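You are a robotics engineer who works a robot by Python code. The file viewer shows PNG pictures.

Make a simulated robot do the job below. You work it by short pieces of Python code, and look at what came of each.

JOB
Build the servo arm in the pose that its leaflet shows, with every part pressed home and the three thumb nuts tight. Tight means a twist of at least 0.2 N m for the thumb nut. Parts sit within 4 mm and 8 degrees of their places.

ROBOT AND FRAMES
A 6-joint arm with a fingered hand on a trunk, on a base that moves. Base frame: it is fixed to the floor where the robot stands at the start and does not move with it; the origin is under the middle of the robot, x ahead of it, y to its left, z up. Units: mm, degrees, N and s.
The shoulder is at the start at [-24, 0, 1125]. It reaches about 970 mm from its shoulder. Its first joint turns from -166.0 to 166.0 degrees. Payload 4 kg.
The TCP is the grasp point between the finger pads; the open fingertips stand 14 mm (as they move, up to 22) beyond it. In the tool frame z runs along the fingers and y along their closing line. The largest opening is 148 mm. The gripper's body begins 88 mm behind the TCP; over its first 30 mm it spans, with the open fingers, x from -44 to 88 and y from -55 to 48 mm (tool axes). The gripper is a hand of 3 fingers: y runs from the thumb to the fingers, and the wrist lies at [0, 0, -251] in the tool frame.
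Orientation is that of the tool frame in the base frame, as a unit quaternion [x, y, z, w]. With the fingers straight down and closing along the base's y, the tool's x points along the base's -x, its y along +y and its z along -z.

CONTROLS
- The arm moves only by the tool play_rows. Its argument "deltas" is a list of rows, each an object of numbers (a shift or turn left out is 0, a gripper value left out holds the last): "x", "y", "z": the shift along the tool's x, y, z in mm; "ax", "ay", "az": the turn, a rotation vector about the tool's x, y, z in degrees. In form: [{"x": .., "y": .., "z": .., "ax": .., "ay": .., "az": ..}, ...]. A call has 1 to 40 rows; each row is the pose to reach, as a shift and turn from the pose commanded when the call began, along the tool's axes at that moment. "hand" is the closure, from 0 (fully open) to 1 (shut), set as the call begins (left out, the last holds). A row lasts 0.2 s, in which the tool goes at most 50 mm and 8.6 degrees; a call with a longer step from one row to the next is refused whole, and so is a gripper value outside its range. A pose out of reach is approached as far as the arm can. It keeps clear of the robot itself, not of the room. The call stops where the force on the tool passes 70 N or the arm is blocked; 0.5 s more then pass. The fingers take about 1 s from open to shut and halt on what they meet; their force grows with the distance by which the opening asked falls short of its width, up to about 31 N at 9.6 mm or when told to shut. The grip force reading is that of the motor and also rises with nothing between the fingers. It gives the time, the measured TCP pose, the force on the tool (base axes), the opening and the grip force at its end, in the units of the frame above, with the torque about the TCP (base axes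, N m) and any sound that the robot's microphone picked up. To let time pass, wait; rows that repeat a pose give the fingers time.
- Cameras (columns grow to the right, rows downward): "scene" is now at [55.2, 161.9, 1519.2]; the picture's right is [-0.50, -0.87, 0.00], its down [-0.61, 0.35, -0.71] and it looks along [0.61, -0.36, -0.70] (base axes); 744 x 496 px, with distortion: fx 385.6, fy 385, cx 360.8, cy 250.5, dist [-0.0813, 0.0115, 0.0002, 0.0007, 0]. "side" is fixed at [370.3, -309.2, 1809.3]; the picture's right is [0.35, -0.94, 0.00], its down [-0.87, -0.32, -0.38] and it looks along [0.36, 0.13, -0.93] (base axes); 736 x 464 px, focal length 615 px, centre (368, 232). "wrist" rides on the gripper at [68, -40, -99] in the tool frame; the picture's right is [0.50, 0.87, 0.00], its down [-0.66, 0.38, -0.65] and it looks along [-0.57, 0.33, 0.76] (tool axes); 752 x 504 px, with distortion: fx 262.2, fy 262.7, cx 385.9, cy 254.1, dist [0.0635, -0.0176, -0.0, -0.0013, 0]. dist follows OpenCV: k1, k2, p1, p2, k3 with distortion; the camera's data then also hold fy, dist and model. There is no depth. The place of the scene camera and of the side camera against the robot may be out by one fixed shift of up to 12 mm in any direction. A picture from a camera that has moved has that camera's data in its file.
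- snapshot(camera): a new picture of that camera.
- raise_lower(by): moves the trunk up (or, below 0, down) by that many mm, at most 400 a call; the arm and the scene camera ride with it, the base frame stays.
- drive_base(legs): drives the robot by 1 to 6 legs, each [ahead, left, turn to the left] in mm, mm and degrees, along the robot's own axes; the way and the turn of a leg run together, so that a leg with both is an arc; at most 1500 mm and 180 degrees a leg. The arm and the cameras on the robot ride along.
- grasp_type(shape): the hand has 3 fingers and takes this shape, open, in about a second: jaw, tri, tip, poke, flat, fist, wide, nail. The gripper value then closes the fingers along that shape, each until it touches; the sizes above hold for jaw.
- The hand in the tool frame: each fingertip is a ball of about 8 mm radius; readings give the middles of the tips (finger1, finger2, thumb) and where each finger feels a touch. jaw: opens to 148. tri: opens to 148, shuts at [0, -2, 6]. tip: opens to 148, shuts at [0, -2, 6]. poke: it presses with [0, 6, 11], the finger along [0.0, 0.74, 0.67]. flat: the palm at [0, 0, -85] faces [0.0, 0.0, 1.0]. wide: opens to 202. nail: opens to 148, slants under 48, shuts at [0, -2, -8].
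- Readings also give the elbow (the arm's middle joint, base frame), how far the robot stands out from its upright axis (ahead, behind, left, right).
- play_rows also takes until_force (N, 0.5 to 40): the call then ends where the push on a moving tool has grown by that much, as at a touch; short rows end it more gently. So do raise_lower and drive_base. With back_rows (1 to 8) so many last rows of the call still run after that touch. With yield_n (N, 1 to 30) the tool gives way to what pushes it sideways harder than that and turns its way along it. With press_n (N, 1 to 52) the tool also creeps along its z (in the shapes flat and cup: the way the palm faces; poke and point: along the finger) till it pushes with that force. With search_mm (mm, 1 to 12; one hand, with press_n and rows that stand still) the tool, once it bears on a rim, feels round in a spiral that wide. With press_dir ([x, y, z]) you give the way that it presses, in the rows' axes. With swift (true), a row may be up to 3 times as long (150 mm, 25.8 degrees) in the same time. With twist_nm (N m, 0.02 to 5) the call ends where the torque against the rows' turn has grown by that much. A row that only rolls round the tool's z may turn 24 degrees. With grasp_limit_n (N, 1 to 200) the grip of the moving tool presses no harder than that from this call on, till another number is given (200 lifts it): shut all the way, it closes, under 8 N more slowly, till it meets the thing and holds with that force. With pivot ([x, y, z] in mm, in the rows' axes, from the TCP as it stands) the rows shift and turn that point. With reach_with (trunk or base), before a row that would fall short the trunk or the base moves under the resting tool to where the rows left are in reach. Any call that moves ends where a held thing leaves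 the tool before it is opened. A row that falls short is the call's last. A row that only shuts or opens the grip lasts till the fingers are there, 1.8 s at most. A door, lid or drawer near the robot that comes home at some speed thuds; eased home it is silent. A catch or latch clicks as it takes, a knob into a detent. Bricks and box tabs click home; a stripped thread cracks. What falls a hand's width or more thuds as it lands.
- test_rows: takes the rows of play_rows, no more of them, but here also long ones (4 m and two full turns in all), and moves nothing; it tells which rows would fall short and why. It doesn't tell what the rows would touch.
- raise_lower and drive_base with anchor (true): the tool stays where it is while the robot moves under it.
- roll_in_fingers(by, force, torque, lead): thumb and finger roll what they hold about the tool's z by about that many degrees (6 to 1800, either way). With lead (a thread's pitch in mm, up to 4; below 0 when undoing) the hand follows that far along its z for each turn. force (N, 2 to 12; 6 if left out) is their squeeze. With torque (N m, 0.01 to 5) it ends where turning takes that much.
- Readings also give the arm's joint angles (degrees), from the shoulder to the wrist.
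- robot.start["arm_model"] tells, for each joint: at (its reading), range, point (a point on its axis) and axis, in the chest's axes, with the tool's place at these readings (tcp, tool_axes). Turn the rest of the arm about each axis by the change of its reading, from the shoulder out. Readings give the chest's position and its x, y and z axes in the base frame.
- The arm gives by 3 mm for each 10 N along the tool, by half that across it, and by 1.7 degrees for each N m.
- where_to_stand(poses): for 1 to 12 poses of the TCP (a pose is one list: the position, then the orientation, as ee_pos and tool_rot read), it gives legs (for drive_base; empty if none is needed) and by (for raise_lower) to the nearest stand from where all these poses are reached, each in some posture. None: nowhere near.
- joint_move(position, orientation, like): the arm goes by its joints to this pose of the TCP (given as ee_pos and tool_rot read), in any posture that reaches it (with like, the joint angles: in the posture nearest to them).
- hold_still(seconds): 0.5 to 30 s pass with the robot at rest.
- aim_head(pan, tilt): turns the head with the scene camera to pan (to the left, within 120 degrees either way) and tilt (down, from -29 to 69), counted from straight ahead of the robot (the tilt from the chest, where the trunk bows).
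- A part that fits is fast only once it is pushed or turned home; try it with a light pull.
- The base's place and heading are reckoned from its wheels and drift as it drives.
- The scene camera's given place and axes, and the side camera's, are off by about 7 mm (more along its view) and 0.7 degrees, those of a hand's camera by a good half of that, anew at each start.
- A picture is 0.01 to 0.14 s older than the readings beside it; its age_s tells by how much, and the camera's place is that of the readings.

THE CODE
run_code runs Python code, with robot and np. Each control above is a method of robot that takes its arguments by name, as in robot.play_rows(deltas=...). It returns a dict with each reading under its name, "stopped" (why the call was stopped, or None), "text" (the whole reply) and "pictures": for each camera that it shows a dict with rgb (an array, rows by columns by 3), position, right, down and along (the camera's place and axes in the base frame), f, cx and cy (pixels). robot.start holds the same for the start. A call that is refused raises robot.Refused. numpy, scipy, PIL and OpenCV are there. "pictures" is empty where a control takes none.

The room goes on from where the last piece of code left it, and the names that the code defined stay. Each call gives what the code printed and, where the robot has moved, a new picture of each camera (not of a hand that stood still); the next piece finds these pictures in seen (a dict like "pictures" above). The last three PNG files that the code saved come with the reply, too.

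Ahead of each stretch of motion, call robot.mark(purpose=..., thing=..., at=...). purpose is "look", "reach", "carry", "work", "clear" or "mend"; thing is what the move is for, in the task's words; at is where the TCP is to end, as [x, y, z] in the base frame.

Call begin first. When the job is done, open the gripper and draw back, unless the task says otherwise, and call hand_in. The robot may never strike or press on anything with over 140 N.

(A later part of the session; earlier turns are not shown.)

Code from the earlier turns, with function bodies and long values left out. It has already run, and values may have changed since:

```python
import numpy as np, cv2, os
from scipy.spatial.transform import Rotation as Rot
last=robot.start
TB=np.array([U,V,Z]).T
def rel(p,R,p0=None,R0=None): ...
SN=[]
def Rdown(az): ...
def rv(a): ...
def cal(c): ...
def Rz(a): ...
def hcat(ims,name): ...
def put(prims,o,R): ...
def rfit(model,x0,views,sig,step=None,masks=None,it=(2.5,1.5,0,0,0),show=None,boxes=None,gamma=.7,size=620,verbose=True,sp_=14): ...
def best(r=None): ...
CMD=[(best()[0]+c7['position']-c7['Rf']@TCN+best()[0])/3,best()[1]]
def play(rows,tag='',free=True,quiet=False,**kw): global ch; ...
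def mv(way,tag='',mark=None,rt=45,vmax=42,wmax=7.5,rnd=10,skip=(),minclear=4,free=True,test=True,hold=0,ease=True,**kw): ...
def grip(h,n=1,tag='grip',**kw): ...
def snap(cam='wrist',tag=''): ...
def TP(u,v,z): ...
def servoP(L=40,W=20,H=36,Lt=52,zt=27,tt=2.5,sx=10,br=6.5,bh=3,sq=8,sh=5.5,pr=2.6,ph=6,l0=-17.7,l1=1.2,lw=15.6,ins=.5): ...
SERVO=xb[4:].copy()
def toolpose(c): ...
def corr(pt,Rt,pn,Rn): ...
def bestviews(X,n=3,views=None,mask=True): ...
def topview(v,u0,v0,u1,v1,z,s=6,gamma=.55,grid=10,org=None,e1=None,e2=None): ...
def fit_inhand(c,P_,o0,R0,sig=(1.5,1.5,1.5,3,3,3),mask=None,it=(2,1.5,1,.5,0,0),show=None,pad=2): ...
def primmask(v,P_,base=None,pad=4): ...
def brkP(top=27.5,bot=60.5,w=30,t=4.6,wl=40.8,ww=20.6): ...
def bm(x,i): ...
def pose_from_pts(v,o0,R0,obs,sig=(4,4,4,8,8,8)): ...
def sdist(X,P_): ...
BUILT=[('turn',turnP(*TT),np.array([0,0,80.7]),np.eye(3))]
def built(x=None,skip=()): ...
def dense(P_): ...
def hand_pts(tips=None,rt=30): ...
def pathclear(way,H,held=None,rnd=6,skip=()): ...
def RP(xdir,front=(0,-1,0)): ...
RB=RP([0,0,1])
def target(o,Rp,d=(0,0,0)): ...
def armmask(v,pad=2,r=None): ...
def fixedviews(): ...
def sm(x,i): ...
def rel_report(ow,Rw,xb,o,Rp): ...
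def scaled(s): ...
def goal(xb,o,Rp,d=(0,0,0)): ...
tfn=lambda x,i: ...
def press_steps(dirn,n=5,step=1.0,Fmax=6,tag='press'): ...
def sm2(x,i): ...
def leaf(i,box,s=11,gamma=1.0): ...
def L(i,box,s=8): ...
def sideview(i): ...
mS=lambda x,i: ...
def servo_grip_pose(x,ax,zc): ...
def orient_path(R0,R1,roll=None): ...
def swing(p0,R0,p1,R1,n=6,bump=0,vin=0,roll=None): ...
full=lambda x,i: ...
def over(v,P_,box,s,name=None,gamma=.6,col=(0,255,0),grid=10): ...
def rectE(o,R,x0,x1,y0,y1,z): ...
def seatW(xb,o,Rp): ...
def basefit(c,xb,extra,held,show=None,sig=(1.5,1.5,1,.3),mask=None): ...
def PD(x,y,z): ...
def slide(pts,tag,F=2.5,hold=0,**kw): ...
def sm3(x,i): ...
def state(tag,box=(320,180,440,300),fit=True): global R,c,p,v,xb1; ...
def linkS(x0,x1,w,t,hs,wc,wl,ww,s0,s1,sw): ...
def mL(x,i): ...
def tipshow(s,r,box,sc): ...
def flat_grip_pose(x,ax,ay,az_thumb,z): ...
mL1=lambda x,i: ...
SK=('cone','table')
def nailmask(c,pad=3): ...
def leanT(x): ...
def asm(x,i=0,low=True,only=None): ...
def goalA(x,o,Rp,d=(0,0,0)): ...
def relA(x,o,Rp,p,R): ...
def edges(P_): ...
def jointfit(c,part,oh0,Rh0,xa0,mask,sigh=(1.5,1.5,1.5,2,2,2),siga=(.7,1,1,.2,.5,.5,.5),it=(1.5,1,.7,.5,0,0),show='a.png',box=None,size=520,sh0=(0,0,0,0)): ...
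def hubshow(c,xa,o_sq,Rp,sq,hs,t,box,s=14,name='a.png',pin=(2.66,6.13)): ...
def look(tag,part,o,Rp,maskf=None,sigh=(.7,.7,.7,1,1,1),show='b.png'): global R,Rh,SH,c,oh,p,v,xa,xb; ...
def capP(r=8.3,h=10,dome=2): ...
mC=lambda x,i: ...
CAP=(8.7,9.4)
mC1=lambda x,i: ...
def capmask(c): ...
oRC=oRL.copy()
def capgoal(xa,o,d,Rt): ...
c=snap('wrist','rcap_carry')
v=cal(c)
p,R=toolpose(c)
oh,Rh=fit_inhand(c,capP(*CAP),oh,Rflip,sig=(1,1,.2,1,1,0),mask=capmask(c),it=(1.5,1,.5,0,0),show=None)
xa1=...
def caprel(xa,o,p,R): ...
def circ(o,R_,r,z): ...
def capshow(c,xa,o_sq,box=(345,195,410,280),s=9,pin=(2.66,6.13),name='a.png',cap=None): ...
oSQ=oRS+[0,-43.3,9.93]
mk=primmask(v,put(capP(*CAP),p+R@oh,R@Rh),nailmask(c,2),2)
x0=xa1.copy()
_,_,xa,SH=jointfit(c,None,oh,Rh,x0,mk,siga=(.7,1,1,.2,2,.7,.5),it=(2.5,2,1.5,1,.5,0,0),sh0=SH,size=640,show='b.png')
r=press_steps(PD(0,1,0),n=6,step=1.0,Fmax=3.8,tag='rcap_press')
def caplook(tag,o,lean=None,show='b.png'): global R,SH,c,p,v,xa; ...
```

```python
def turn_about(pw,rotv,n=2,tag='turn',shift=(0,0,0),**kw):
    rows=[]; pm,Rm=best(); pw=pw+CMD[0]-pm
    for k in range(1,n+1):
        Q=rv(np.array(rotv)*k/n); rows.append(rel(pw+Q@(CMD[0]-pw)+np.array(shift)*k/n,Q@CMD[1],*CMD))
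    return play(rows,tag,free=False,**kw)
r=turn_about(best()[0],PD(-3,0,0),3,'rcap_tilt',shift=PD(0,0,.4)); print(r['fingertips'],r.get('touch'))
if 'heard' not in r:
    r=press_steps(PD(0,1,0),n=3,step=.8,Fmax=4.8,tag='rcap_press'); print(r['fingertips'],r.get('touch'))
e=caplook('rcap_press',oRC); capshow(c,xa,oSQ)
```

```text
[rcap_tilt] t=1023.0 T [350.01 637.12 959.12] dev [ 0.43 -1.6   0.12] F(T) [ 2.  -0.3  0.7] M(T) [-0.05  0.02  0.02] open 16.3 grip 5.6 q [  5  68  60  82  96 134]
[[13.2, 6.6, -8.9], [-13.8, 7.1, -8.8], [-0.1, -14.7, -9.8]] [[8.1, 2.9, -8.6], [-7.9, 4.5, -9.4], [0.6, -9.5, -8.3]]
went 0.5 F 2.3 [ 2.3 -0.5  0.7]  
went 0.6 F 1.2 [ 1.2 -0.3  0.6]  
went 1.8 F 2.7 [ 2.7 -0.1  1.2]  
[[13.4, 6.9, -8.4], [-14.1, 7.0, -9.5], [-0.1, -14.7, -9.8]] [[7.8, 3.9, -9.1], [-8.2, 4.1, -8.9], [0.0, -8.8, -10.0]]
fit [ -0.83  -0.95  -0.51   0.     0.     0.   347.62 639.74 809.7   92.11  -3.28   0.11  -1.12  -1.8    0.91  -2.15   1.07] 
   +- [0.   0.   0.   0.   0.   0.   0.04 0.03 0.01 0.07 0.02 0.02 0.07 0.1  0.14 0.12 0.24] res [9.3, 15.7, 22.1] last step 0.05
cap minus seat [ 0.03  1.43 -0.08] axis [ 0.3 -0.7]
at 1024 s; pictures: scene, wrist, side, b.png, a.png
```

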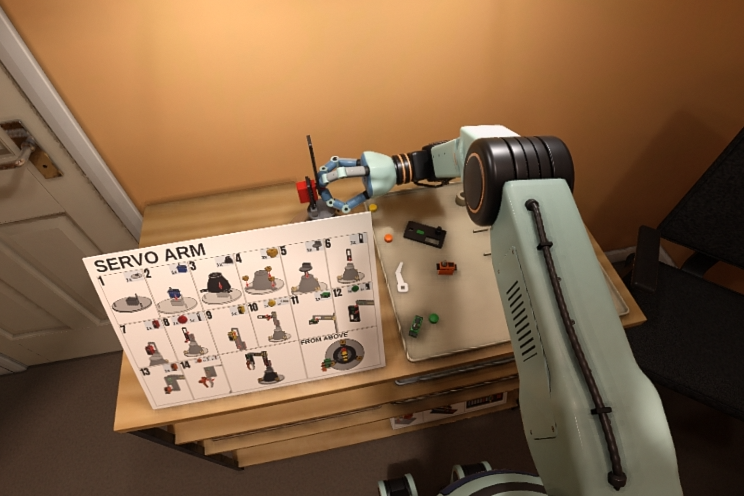

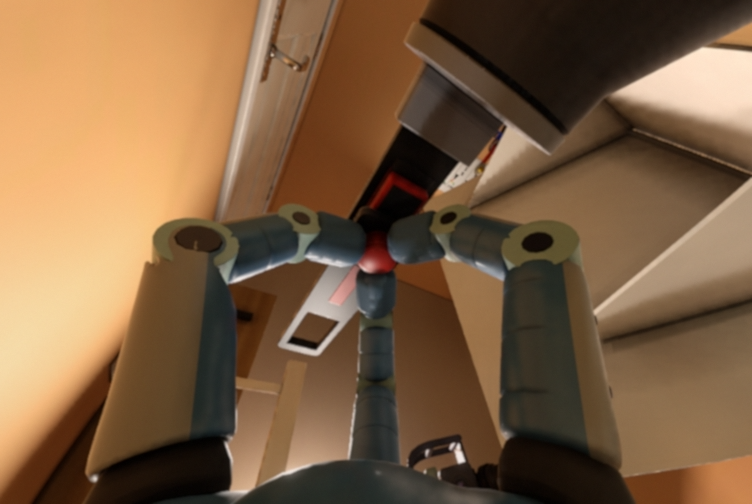

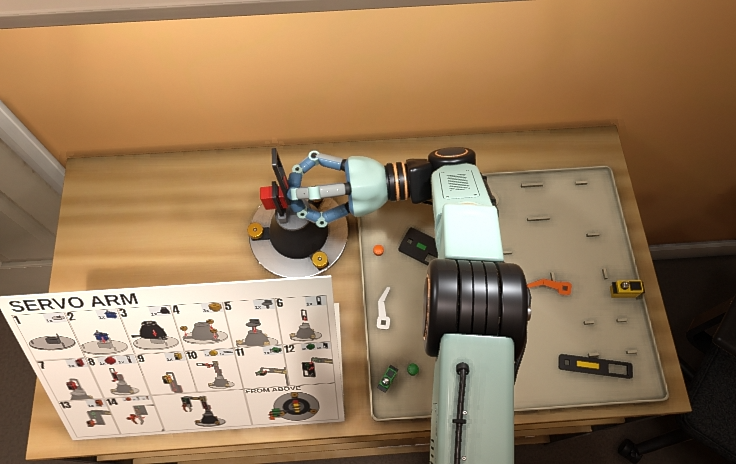

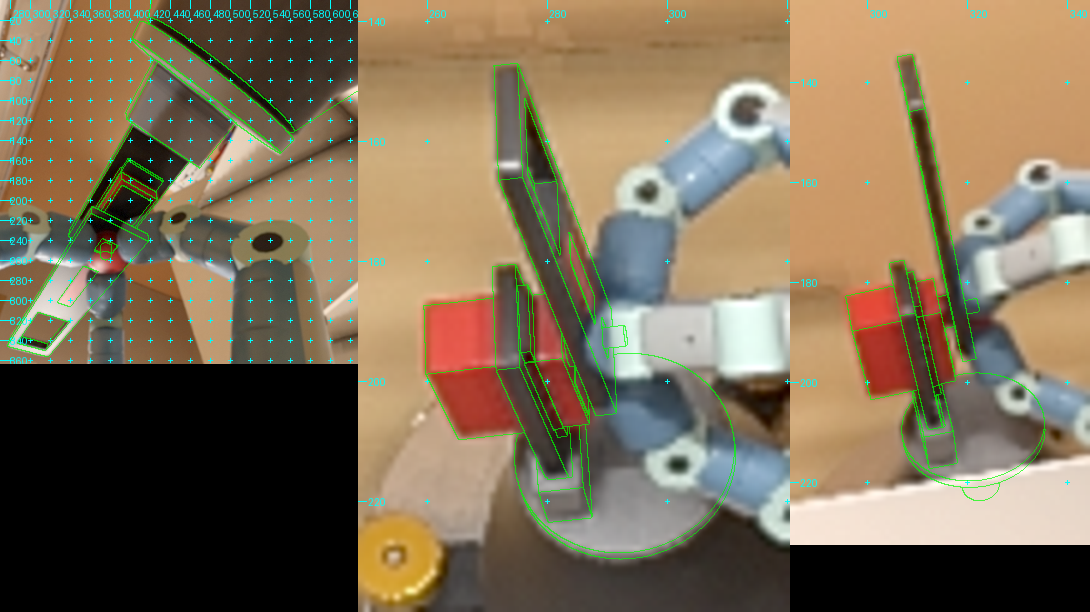

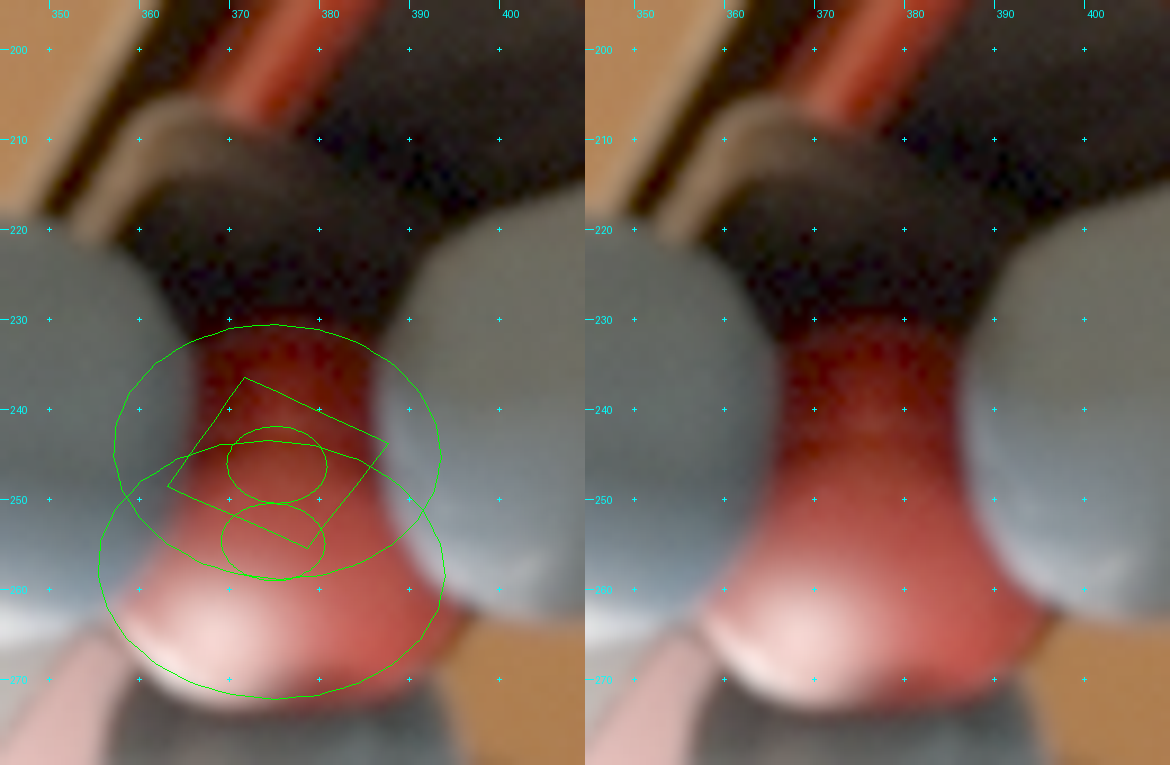

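```python
r=press_steps(PD(0,1,0),n=4,step=.8,Fmax=4.6,tag='rcap_press'); print(r['fingertips'],r.get('touch'))
e=caplook('rcap_press',oRC); capshow(c,xa,oSQ)
```

```text
went 0.4 F 3.2 [3.2 0.2 0. ]  
went 0.7 F 4.6 [ 4.6 -0.5  2.4]  
[[12.3, 7.0, -9.6], [-12.5, 7.9, -8.9], [-0.1, -14.7, -9.8]] [[8.0, 4.1, -9.1], [-8.7, 4.7, -8.8], [-0.4, -8.6, -11.2]]
fit [ -0.83  -0.95  -0.51   0.     0.     0.   346.88 639.64 809.99  92.81  -3.17   0.03  -1.45  -1.62   0.79  -2.06   1.06] 
   +- [0.   0.   0.   0.   0.   0.   0.05 0.03 0.01 0.08 0.02 0.02 0.07 0.11 0.15 0.13 0.25] res [10.0, 15.9, 22.8] last step 0.09
cap minus seat [ 0.05  1.75 -0.09] axis [ 0.  -0.6]
at 1025 s; pictures: scene, wrist, side, b.png, a.png
```

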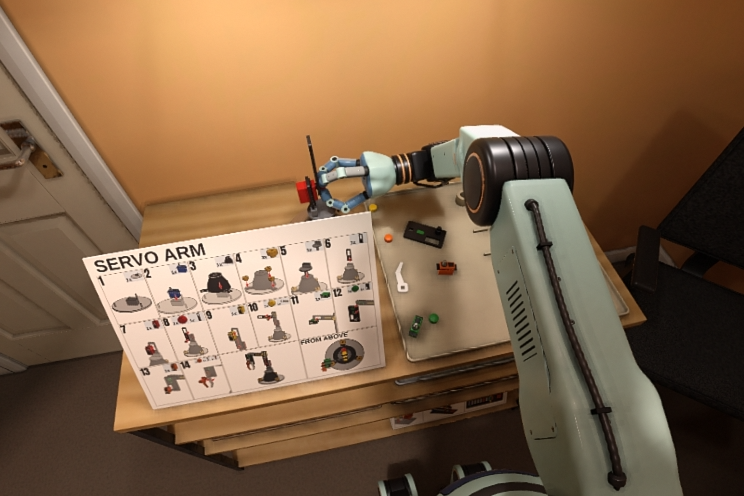

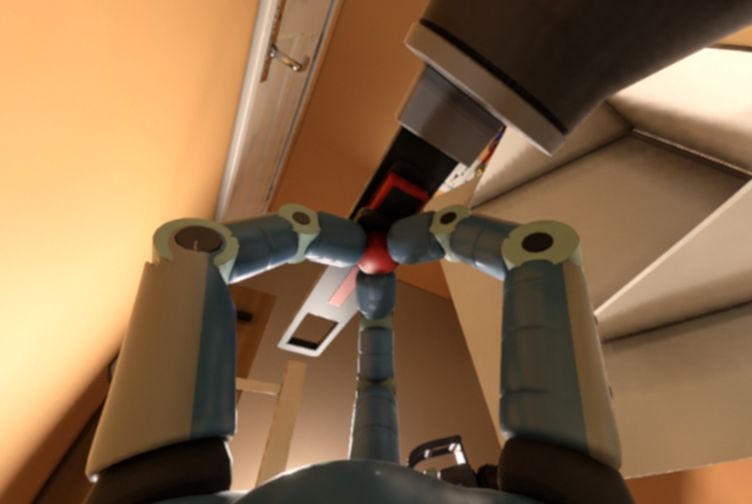

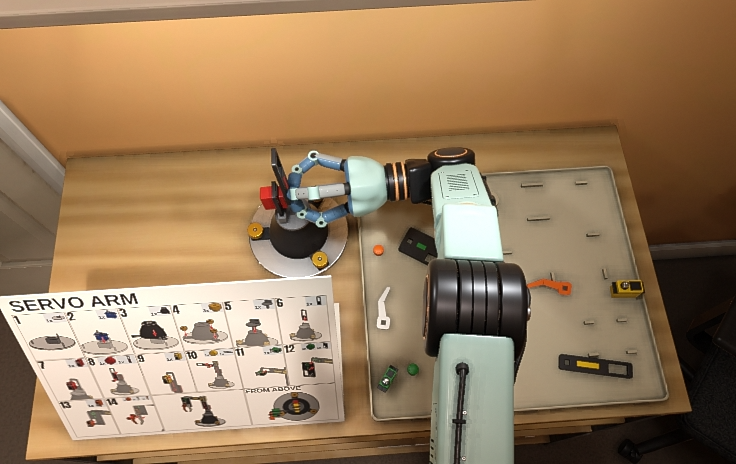

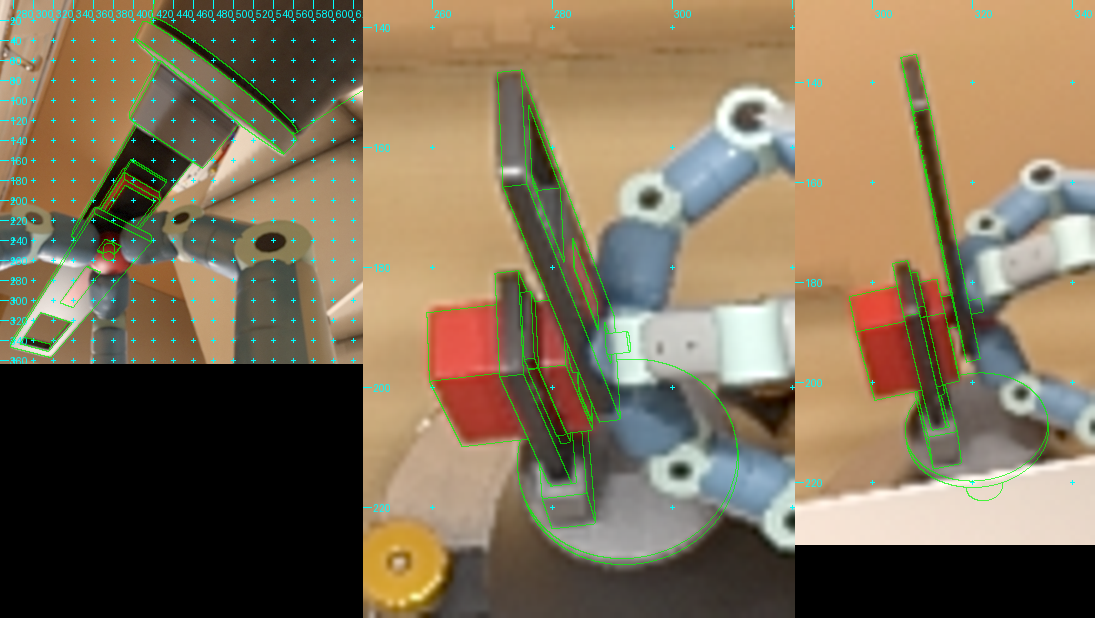

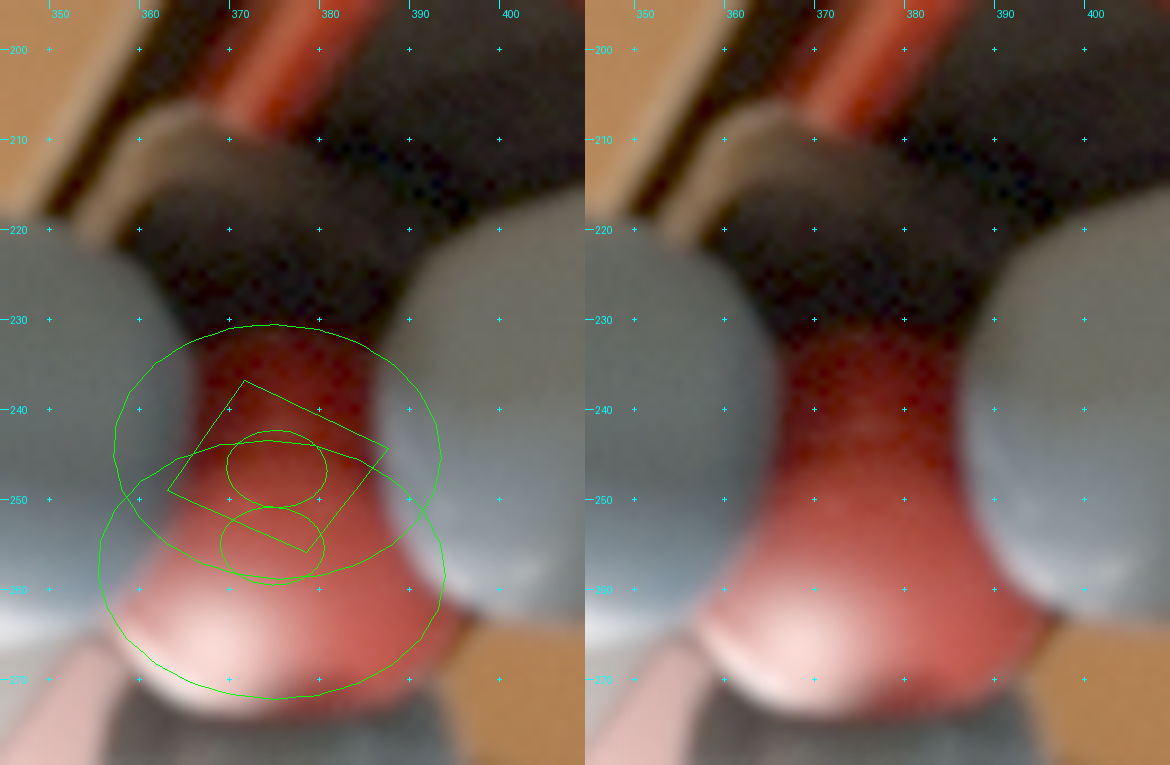

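```python
r=slide([(0,0,0),(0,0,0),(0,-1.5,0),(0,-3,0),(0,-4.5,-.3),(0,-7,-.6),(0,-11,-.8),(0,-15,-1),(0,-17.5,-1)],'rcap_off',F=0,hand=.85); print(r['fingertips'],r.get('touch'))
c=snap('wrist','rcap_off'); v=cal(c); p,R=toolpose(c)
x0=xa.copy(); x0[4]=-.3
BUILT.append(('rcap',capP(*CAP),oRC,RB))
_,_,xa,SH=jointfit(c,None,oh,Rh,x0,nailmask(c,2),siga=(.7,1,1,.2,2,.7,.5),it=(2.5,2,1.5,1,.5,0,0),sh0=SH,size=640,show='b.png')
oo,R_=leanT(xa); print('tool in build',R_.T@(p-oo)-oRC)
E=[circ(oo+R_@oRC,R_@RB,CAP[0],z) for z in (0,CAP[1])]
hcat([over(v,E,(340,185,415,270),9,gamma=.5),over(v,[],(340,185,415,270),9,gamma=.5)],'a.png')
```

```text
[rcap_off] t=1028.6 T [363.03 637.98 957.56] dev [-0.05 -0.99 -0.43] F(T) [-0.4 -0.6 -1.2] M(T) [ 0.01 -0.   -0.01] open 21.1 grip 0.0 q [  6  68  58  81  97 135]
   SOUND snap
   went (plate XYZ) [ -0.5 -15.5  -1.6]
[[17.2, 8.1, -9.0], [-15.9, 9.2, -8.1], [0.2, -19.1, -8.1]] None
fit [ -0.83  -0.95  -0.51   0.     0.     0.   347.63 639.36 809.98  92.83  -0.16  -0.06  -2.11  -2.29   0.51  -2.24   0.87] 
   +- [0.   0.   0.   0.   0.   0.   0.04 0.03 0.01 0.07 0.02 0.02 0.07 0.1  0.15 0.12 0.22] res [7.5, 17.0, 21.7] last step 0.11
tool in build [-0.9  -9.42 -1.65]
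at 1029 s; pictures: scene, wrist, side, b.png, a.png
```

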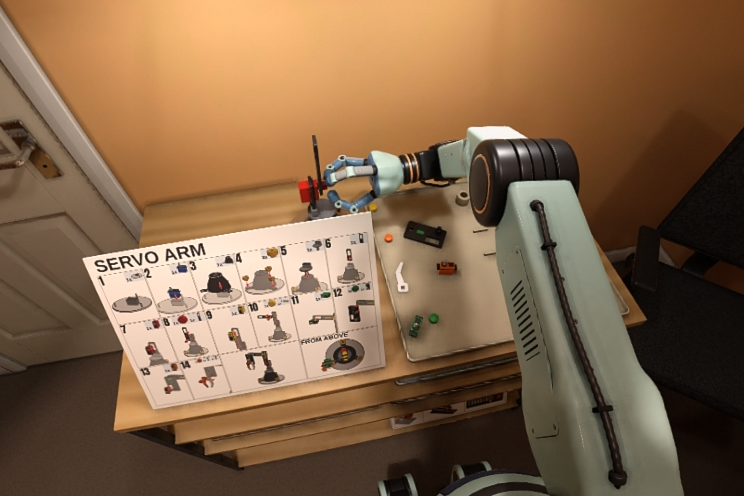

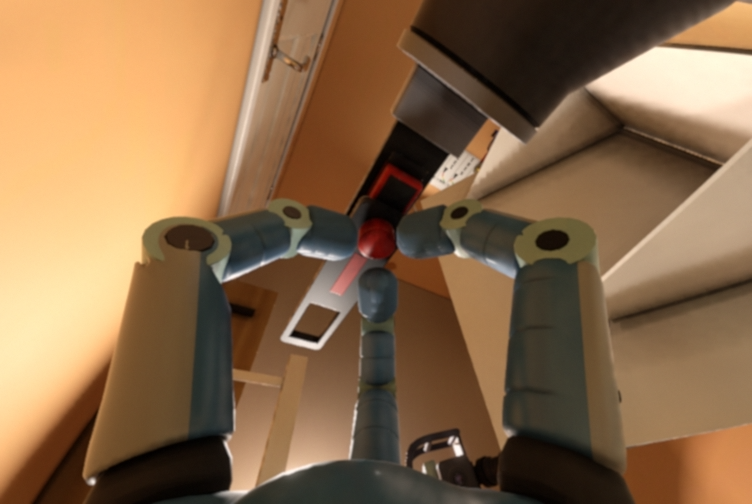

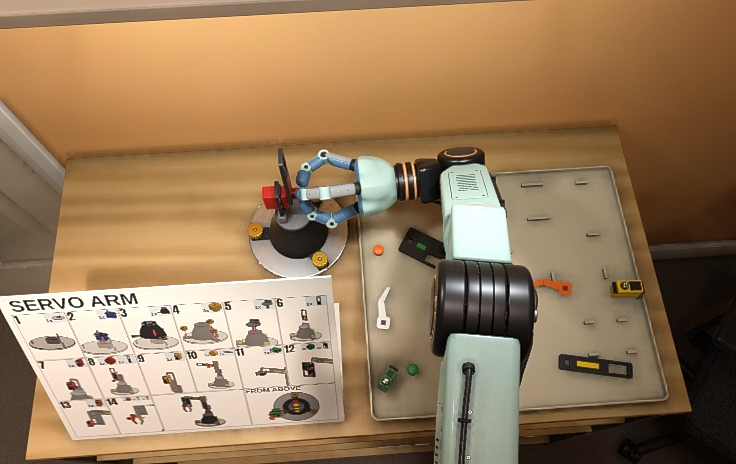

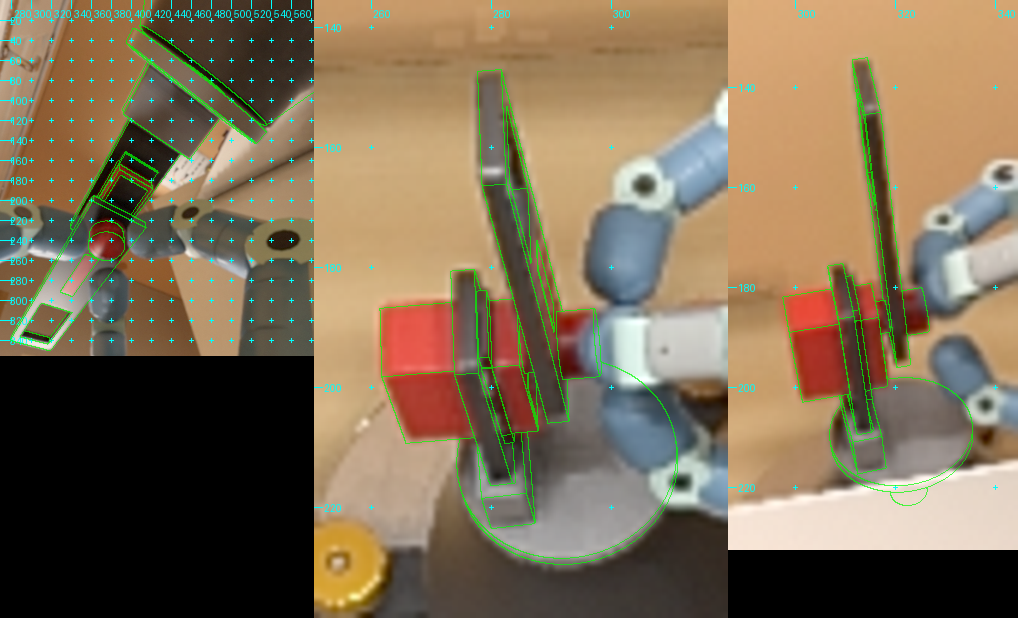

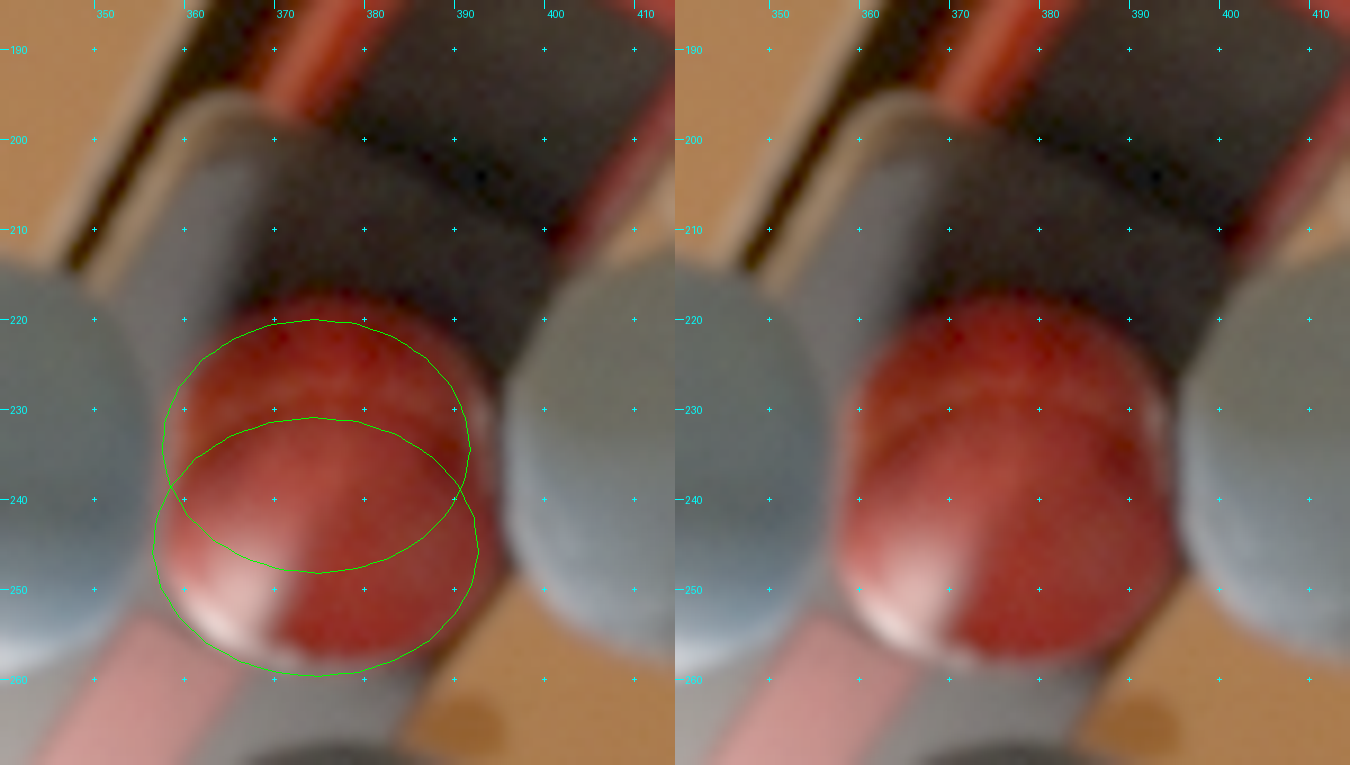

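```python
robot.mark(purpose='work',thing='red cap',at=[float(x) for x in best()[0]+PD(.5,4,1)])
r=slide([(.5,-2,.6),(.5,-2,.6)],'rcap_shut',F=0,hand=.98); print(r['fingertips'],r.get('touch'))
r=slide([(0,y,.1*y) for y in np.arange(1,9.1,.8)],'rcap_press2',F=4.0); print(r['fingertips'],r.get('touch'))
c=snap('wrist','rcap_press2')
```

```text
[rcap_shut] t=1029.5 T [364.36 638.88 957.99] dev [-0.71 -0.63 -0.61] F(T) [-1.2 -0.3 -0.3] M(T) [-0.01 -0.02 -0.01] open 5.5 grip 0.0 q [  6  68  58  81  97 135]
   went (plate XYZ) [ 0.9 -1.4  0.4]
[[8.2, 5.9, -8.0], [-8.7, 5.6, -8.9], [0.3, -9.6, -8.2]] None
[rcap_press2] t=1032.0 T [358.06 639.66 959.52] dev [1.99 0.32 0.02] F(T) [3.8 0.2 0.9] M(T) [-0.    0.02 -0.01] open 3.7 grip 0.1 q [  6  68  59  82  96 135]
   went (plate XYZ) [0.9 6.3 1.5]
[[8.7, 5.3, -9.4], [-8.5, 4.3, -7.9], [0.0, -9.4, -9.6]] [None, [-6.4, 1.3, -1.0], [3.4, -4.2, -0.8]]
at 1032 s; pictures: scene, wrist, side
```

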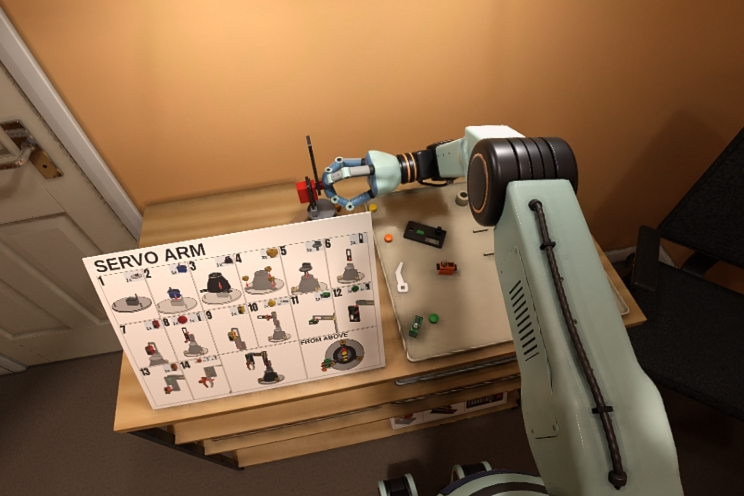

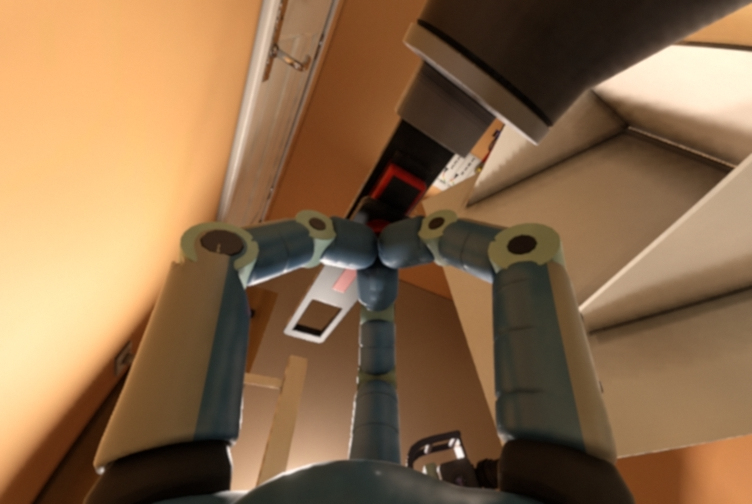

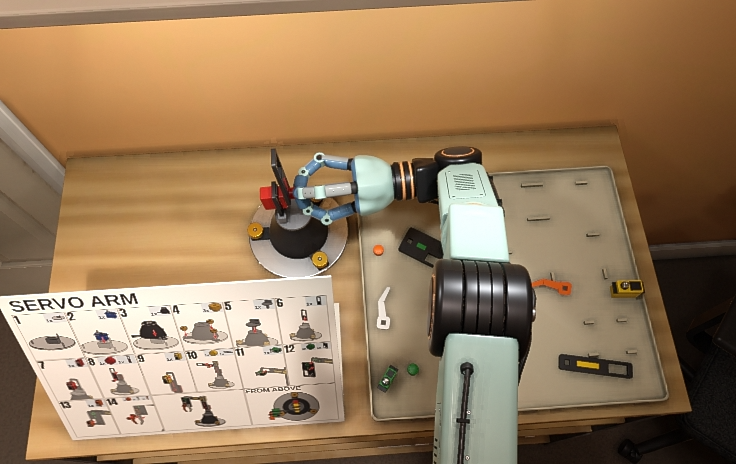

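```python
WV=[s for s in SN if s['cam']=='wrist' and 'pf' in s]
ids=[s['id'] for s in WV if s['tag'] in('to_rlink','rlink_lift','rlink_touch')]; print(ids, bestviews(TP(890,485,835),6))
hcat([topview(sideview(9),840,440,940,530,840.4,5)]+[topview(cal(SN[i]),840,440,940,530,840.4,5) for i in ids[:1]+ids[-1:]],'a.png')
```

```text
[199, 200, 202] [(np.float64(236.57771246079187), 202, 170, np.float64(0.62), [660.0, 196.0]), (np.float64(236.57771246079187), 203, 170, np.float64(0.62), [660.0, 196.0]), (np.float64(238.88043848997805), 199, 180, np.float64(0.67), [632.0, 187.0]), (np.float64(1652.7667997639348), 23, 629, np.float64(0.25), [616.0, 422.0]), (np.float64(1673.6268195670557), 71, 577, np.float64(0.22), [656.0, 428.0]), (np.float64(1695.6811658814484), 155, 647, np.float64(0.25), [131.0, 419.0])]
at 1032 s; pictures: a.png
```

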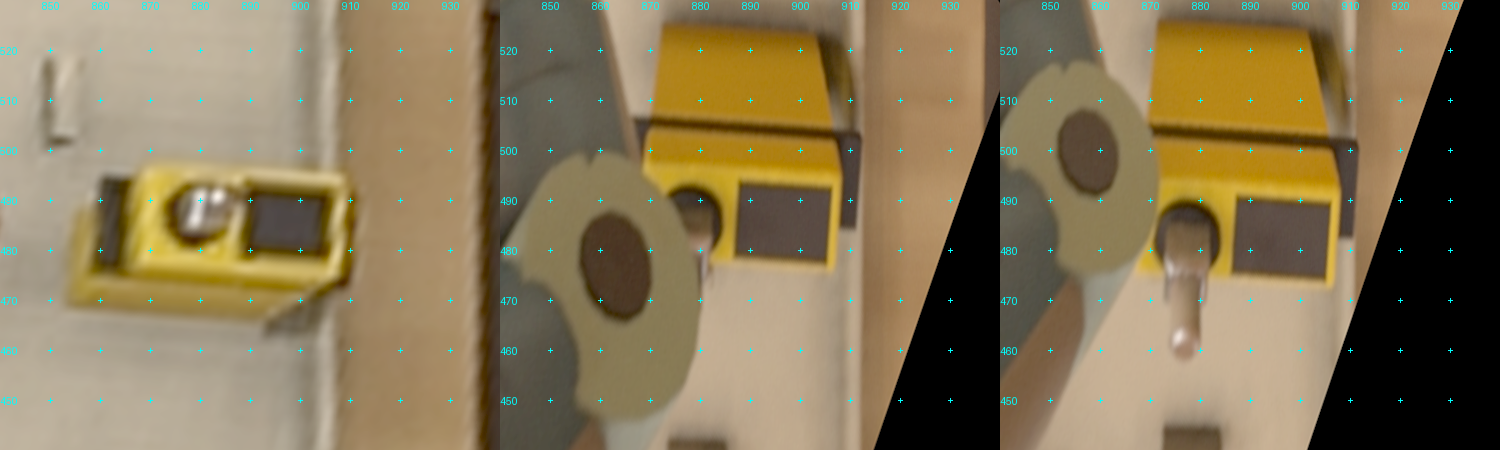

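```python
XY=np.array([887.3,485.5,805.8,177.])
def servo_nail_pose(x,ax,zu):
    o=TP(*x[:3]); R=TB@Rz(x[3]); return o+R@np.array([ax,0,zu-1.0]),Rdown(x[3]+270)
pg,Rg=servo_nail_pose(XY,8.0,28.8)
p0,R0=best(); pa=p0+PD(0,-35,0)
way=[(p0+PD(0,-3,0),R0),(p0+PD(0,-8,0),R0),(pa,R0)]+swing(pa,R0,pg+[0,0,45],Rg,7,bump=20)
way=[corr(*w,p0,R0) for w in way]
qs=pathclear(way,hand_pts(last['fingertips']),rnd=6); print(np.round(qs)[::5])
robot.mark(purpose='reach',thing='yellow servo',at=[float(x) for x in pg])
r=slide([(0,-2,0),(0,-4.5,0),(0,-9,0)],'rcap_back',F=0)
r=mv(way[2:],'to_yel',rt=30,wmax=8,hold=1,hand=.72,skip=SK); print(r['fingertips'])
c=snap('wrist','to_yel'); v=cal(c)
x1=rfit(mS,XY,[v],[3,3,.5,3],step=[.25,.25,.25,.5],masks=[nailmask(c,2)],show='a.png',it=(3,2.5,1.5,1,0,0))
```

```text
tilt 88 roll -85
hand [9, 33, 49, 64, 81, 98, 117, 137, 157, 178, 194, 209, 226, 243, 259, 276, 293, 311, 330, 349, 368, 386, 404, 423, 428]
floor [869, 874, 885, 897, 908, 920, 924, 926, 926, 925, 925, 924, 923, 921, 919, 917, 913, 909, 905, 901, 896, 890, 885, 880, 878]
rows 25 ikerr 0.0 maxdq 4.9 qend [35. 46.  0. 78.  6. 49. 52.] {'leaflet': (130, 12, 4), 'table': (64, 26, 24), 'wall': (127, 21, 0)}
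[[  7.  68.   0.  57.  81.  97. 135.]
 [ 14.  57.   0.  68.  63.  90. 115.]
 [ 20.  48.   0.  75.  45.  80.  95.]
 [ 26.  45.   0.  77.  29.  70.  76.]
 [ 31.  44.   0.  78.  15.  58.  61.]]
[rcap_back] t=1033.1 T [363.92 638.74 959.32] dev [-1.15 -0.77 -0.18] F(T) [-0.4  0.1  0. ] M(T) [0.01 0.05 0.  ] open 3.3 grip 0.0 q [  6  68  58  81  97 135]
   went (plate XYZ) [-1.  -5.8 -0.2]
[to_yel] t=1037.0 T [877.62 484.72 879.11] dev [ 0.3  -0.88  0.53] F(T) [ 0.5  0.4 -0.7] M(T) [-0.01  0.   -0.03] open 41.2 grip 0.0 q [35 46 78  6 50 52]
[[24.9, 14.1, -8.0], [-25.6, 15.0, -8.4], [0.2, -29.3, -7.4]]
fit [888.11 485.84 806.07 175.44] 
   +- [0.04 0.06 0.08 0.14] res [8.6] last step 0.01
at 1037 s; pictures: scene, wrist, side, a.png
```

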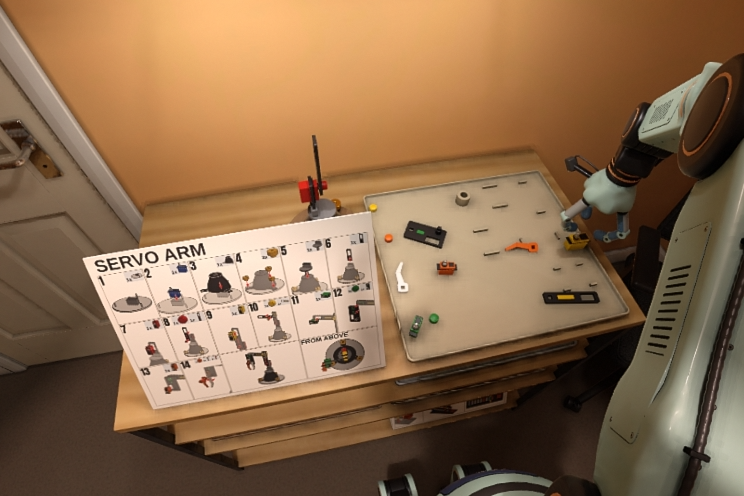

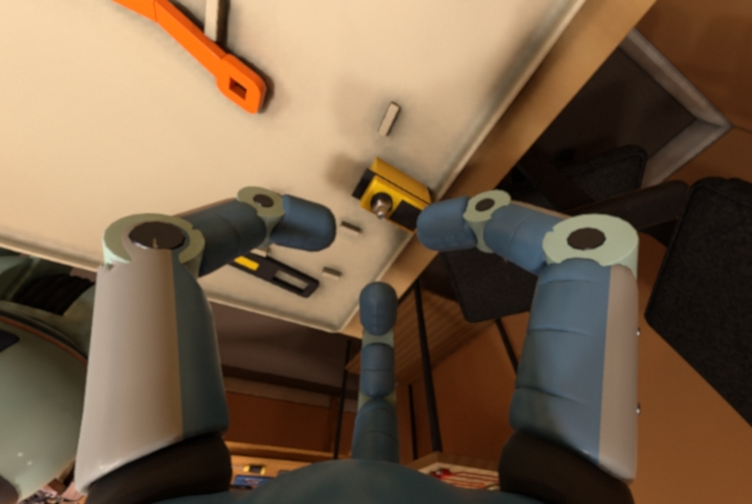

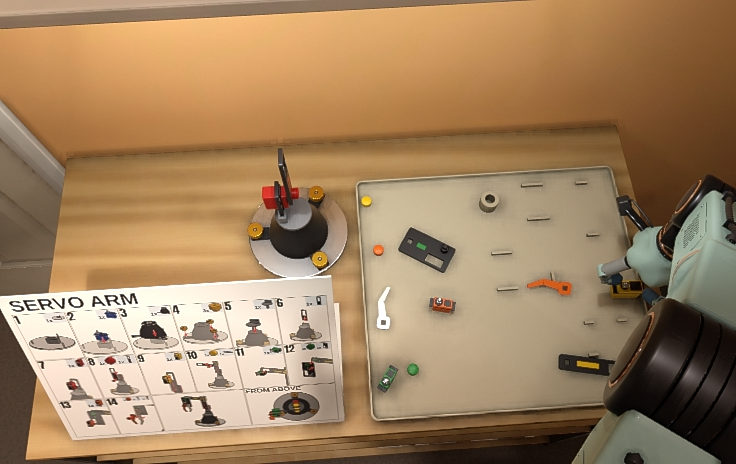

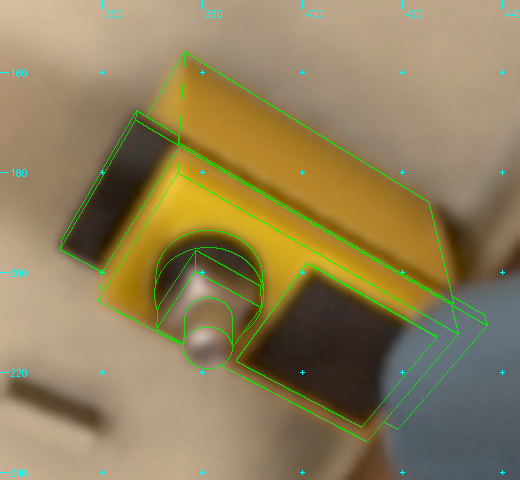

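```python
XY=np.array([888.0,485.8,806.1,175.6]); pg,Rg=servo_nail_pose(XY,8.0,29.1); pn,Rn=toolpose(c)
r=mv([corr(pg,Rg,pn,Rn)],'yel_down',rt=30,vmax=15,hold=1,skip=SK)
c=snap('wrist','yel_down'); p,R=toolpose(c)
o0=R.T@(TP(*XY[:3])-p); R0h=R.T@TB@Rz(XY[3]); print(o0)
oh,Rh=fit_inhand(c,servoP(*SERVO),o0,R0h,sig=(1.5,1.5,1.5,.5,.5,1.5),mask=nailmask(c,1),show='a.png'); print(oh)
```

```text
[yel_down] t=1038.4 T [880.12 486.5  833.97] dev [ 0.4  -0.32  0.33] F(T) [-0.4 -0.4  1.1] M(T) [0.03 0.01 0.  ] open 41.2 grip 0.0 q [35 51 77  6 46 53]
[-0.83  7.97 28.17]
fit [-0.61  8.27 27.71 -0.35 -0.7  -0.52] 
   +- [0.07 0.07 0.07 0.11 0.11 0.11] res [6.3] last step 0.11
[-0.61  8.27 27.71]
at 1038 s; pictures: scene, wrist, side, a.png
```

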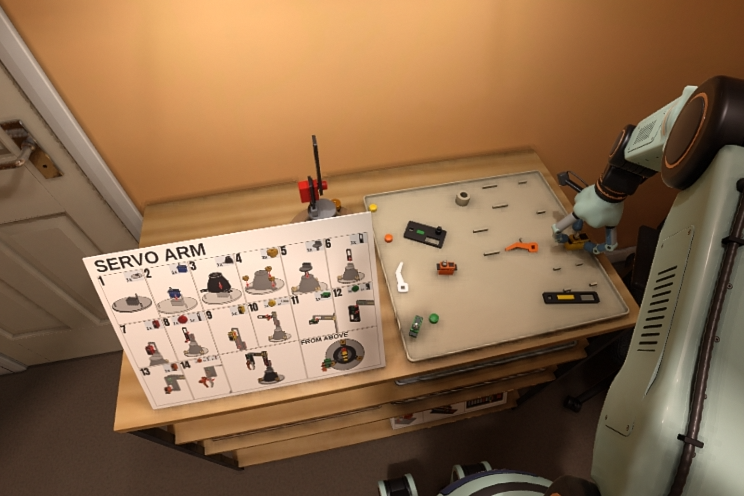

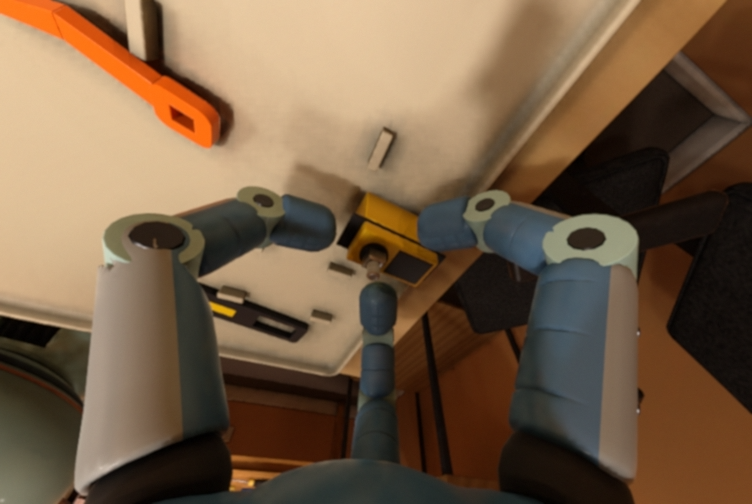

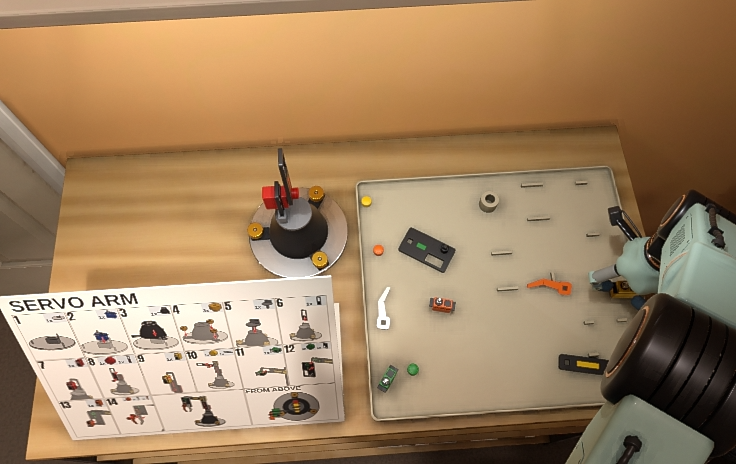

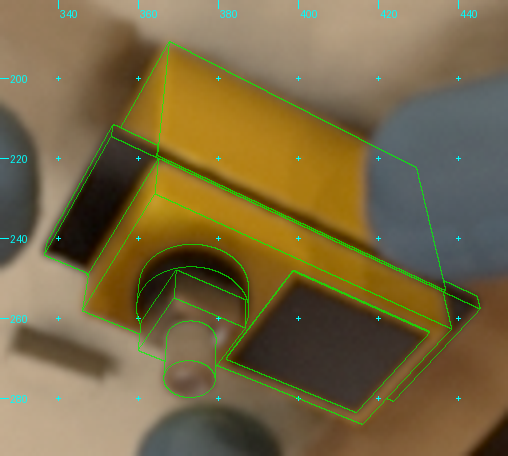

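```python
r=grip(.92,3,grasp_limit_n=9)
c=snap('wrist','yel_grip')
oh,Rh=fit_inhand(c,servoP(*SERVO),oh,Rh,sig=(1.5,2,1,3,2,2),mask=nailmask(c,1),show='a.png'); print(oh,Rot.from_matrix(Rh@R0h.T).as_rotvec(degrees=True))
```

```text
[grip] t=1039.8 T [880.02 486.55 833.77] dev [ 0.18 -0.18  0.03] F(T) [-0.3 -0.5  0.7] M(T) [-0.01  0.04  0.  ] open 23.0 grip 8.9 q [35 51 77  6 46 53]
   meanF(T) [-0.05 -0.13  0.35]
   tips [[16.6, 7.7, -8.8], [-17.1, 7.8, -8.0], [-0.4, -18.8, -9.5]] touch [[9.4, 8.4, -1.8], [-10.7, 8.3, -1.9], [0.9, -12.4, -7.6]]
fit [-1.5   6.35 26.93  1.03 -1.31  0.03] 
   +- [0.1  0.09 0.1  0.16 0.17 0.17] res [7.9] last step 0.17
[-1.5   6.35 26.93] [ 0.68 -2.   -0.5 ]
at 1040 s; pictures: scene, wrist, side, a.png
```

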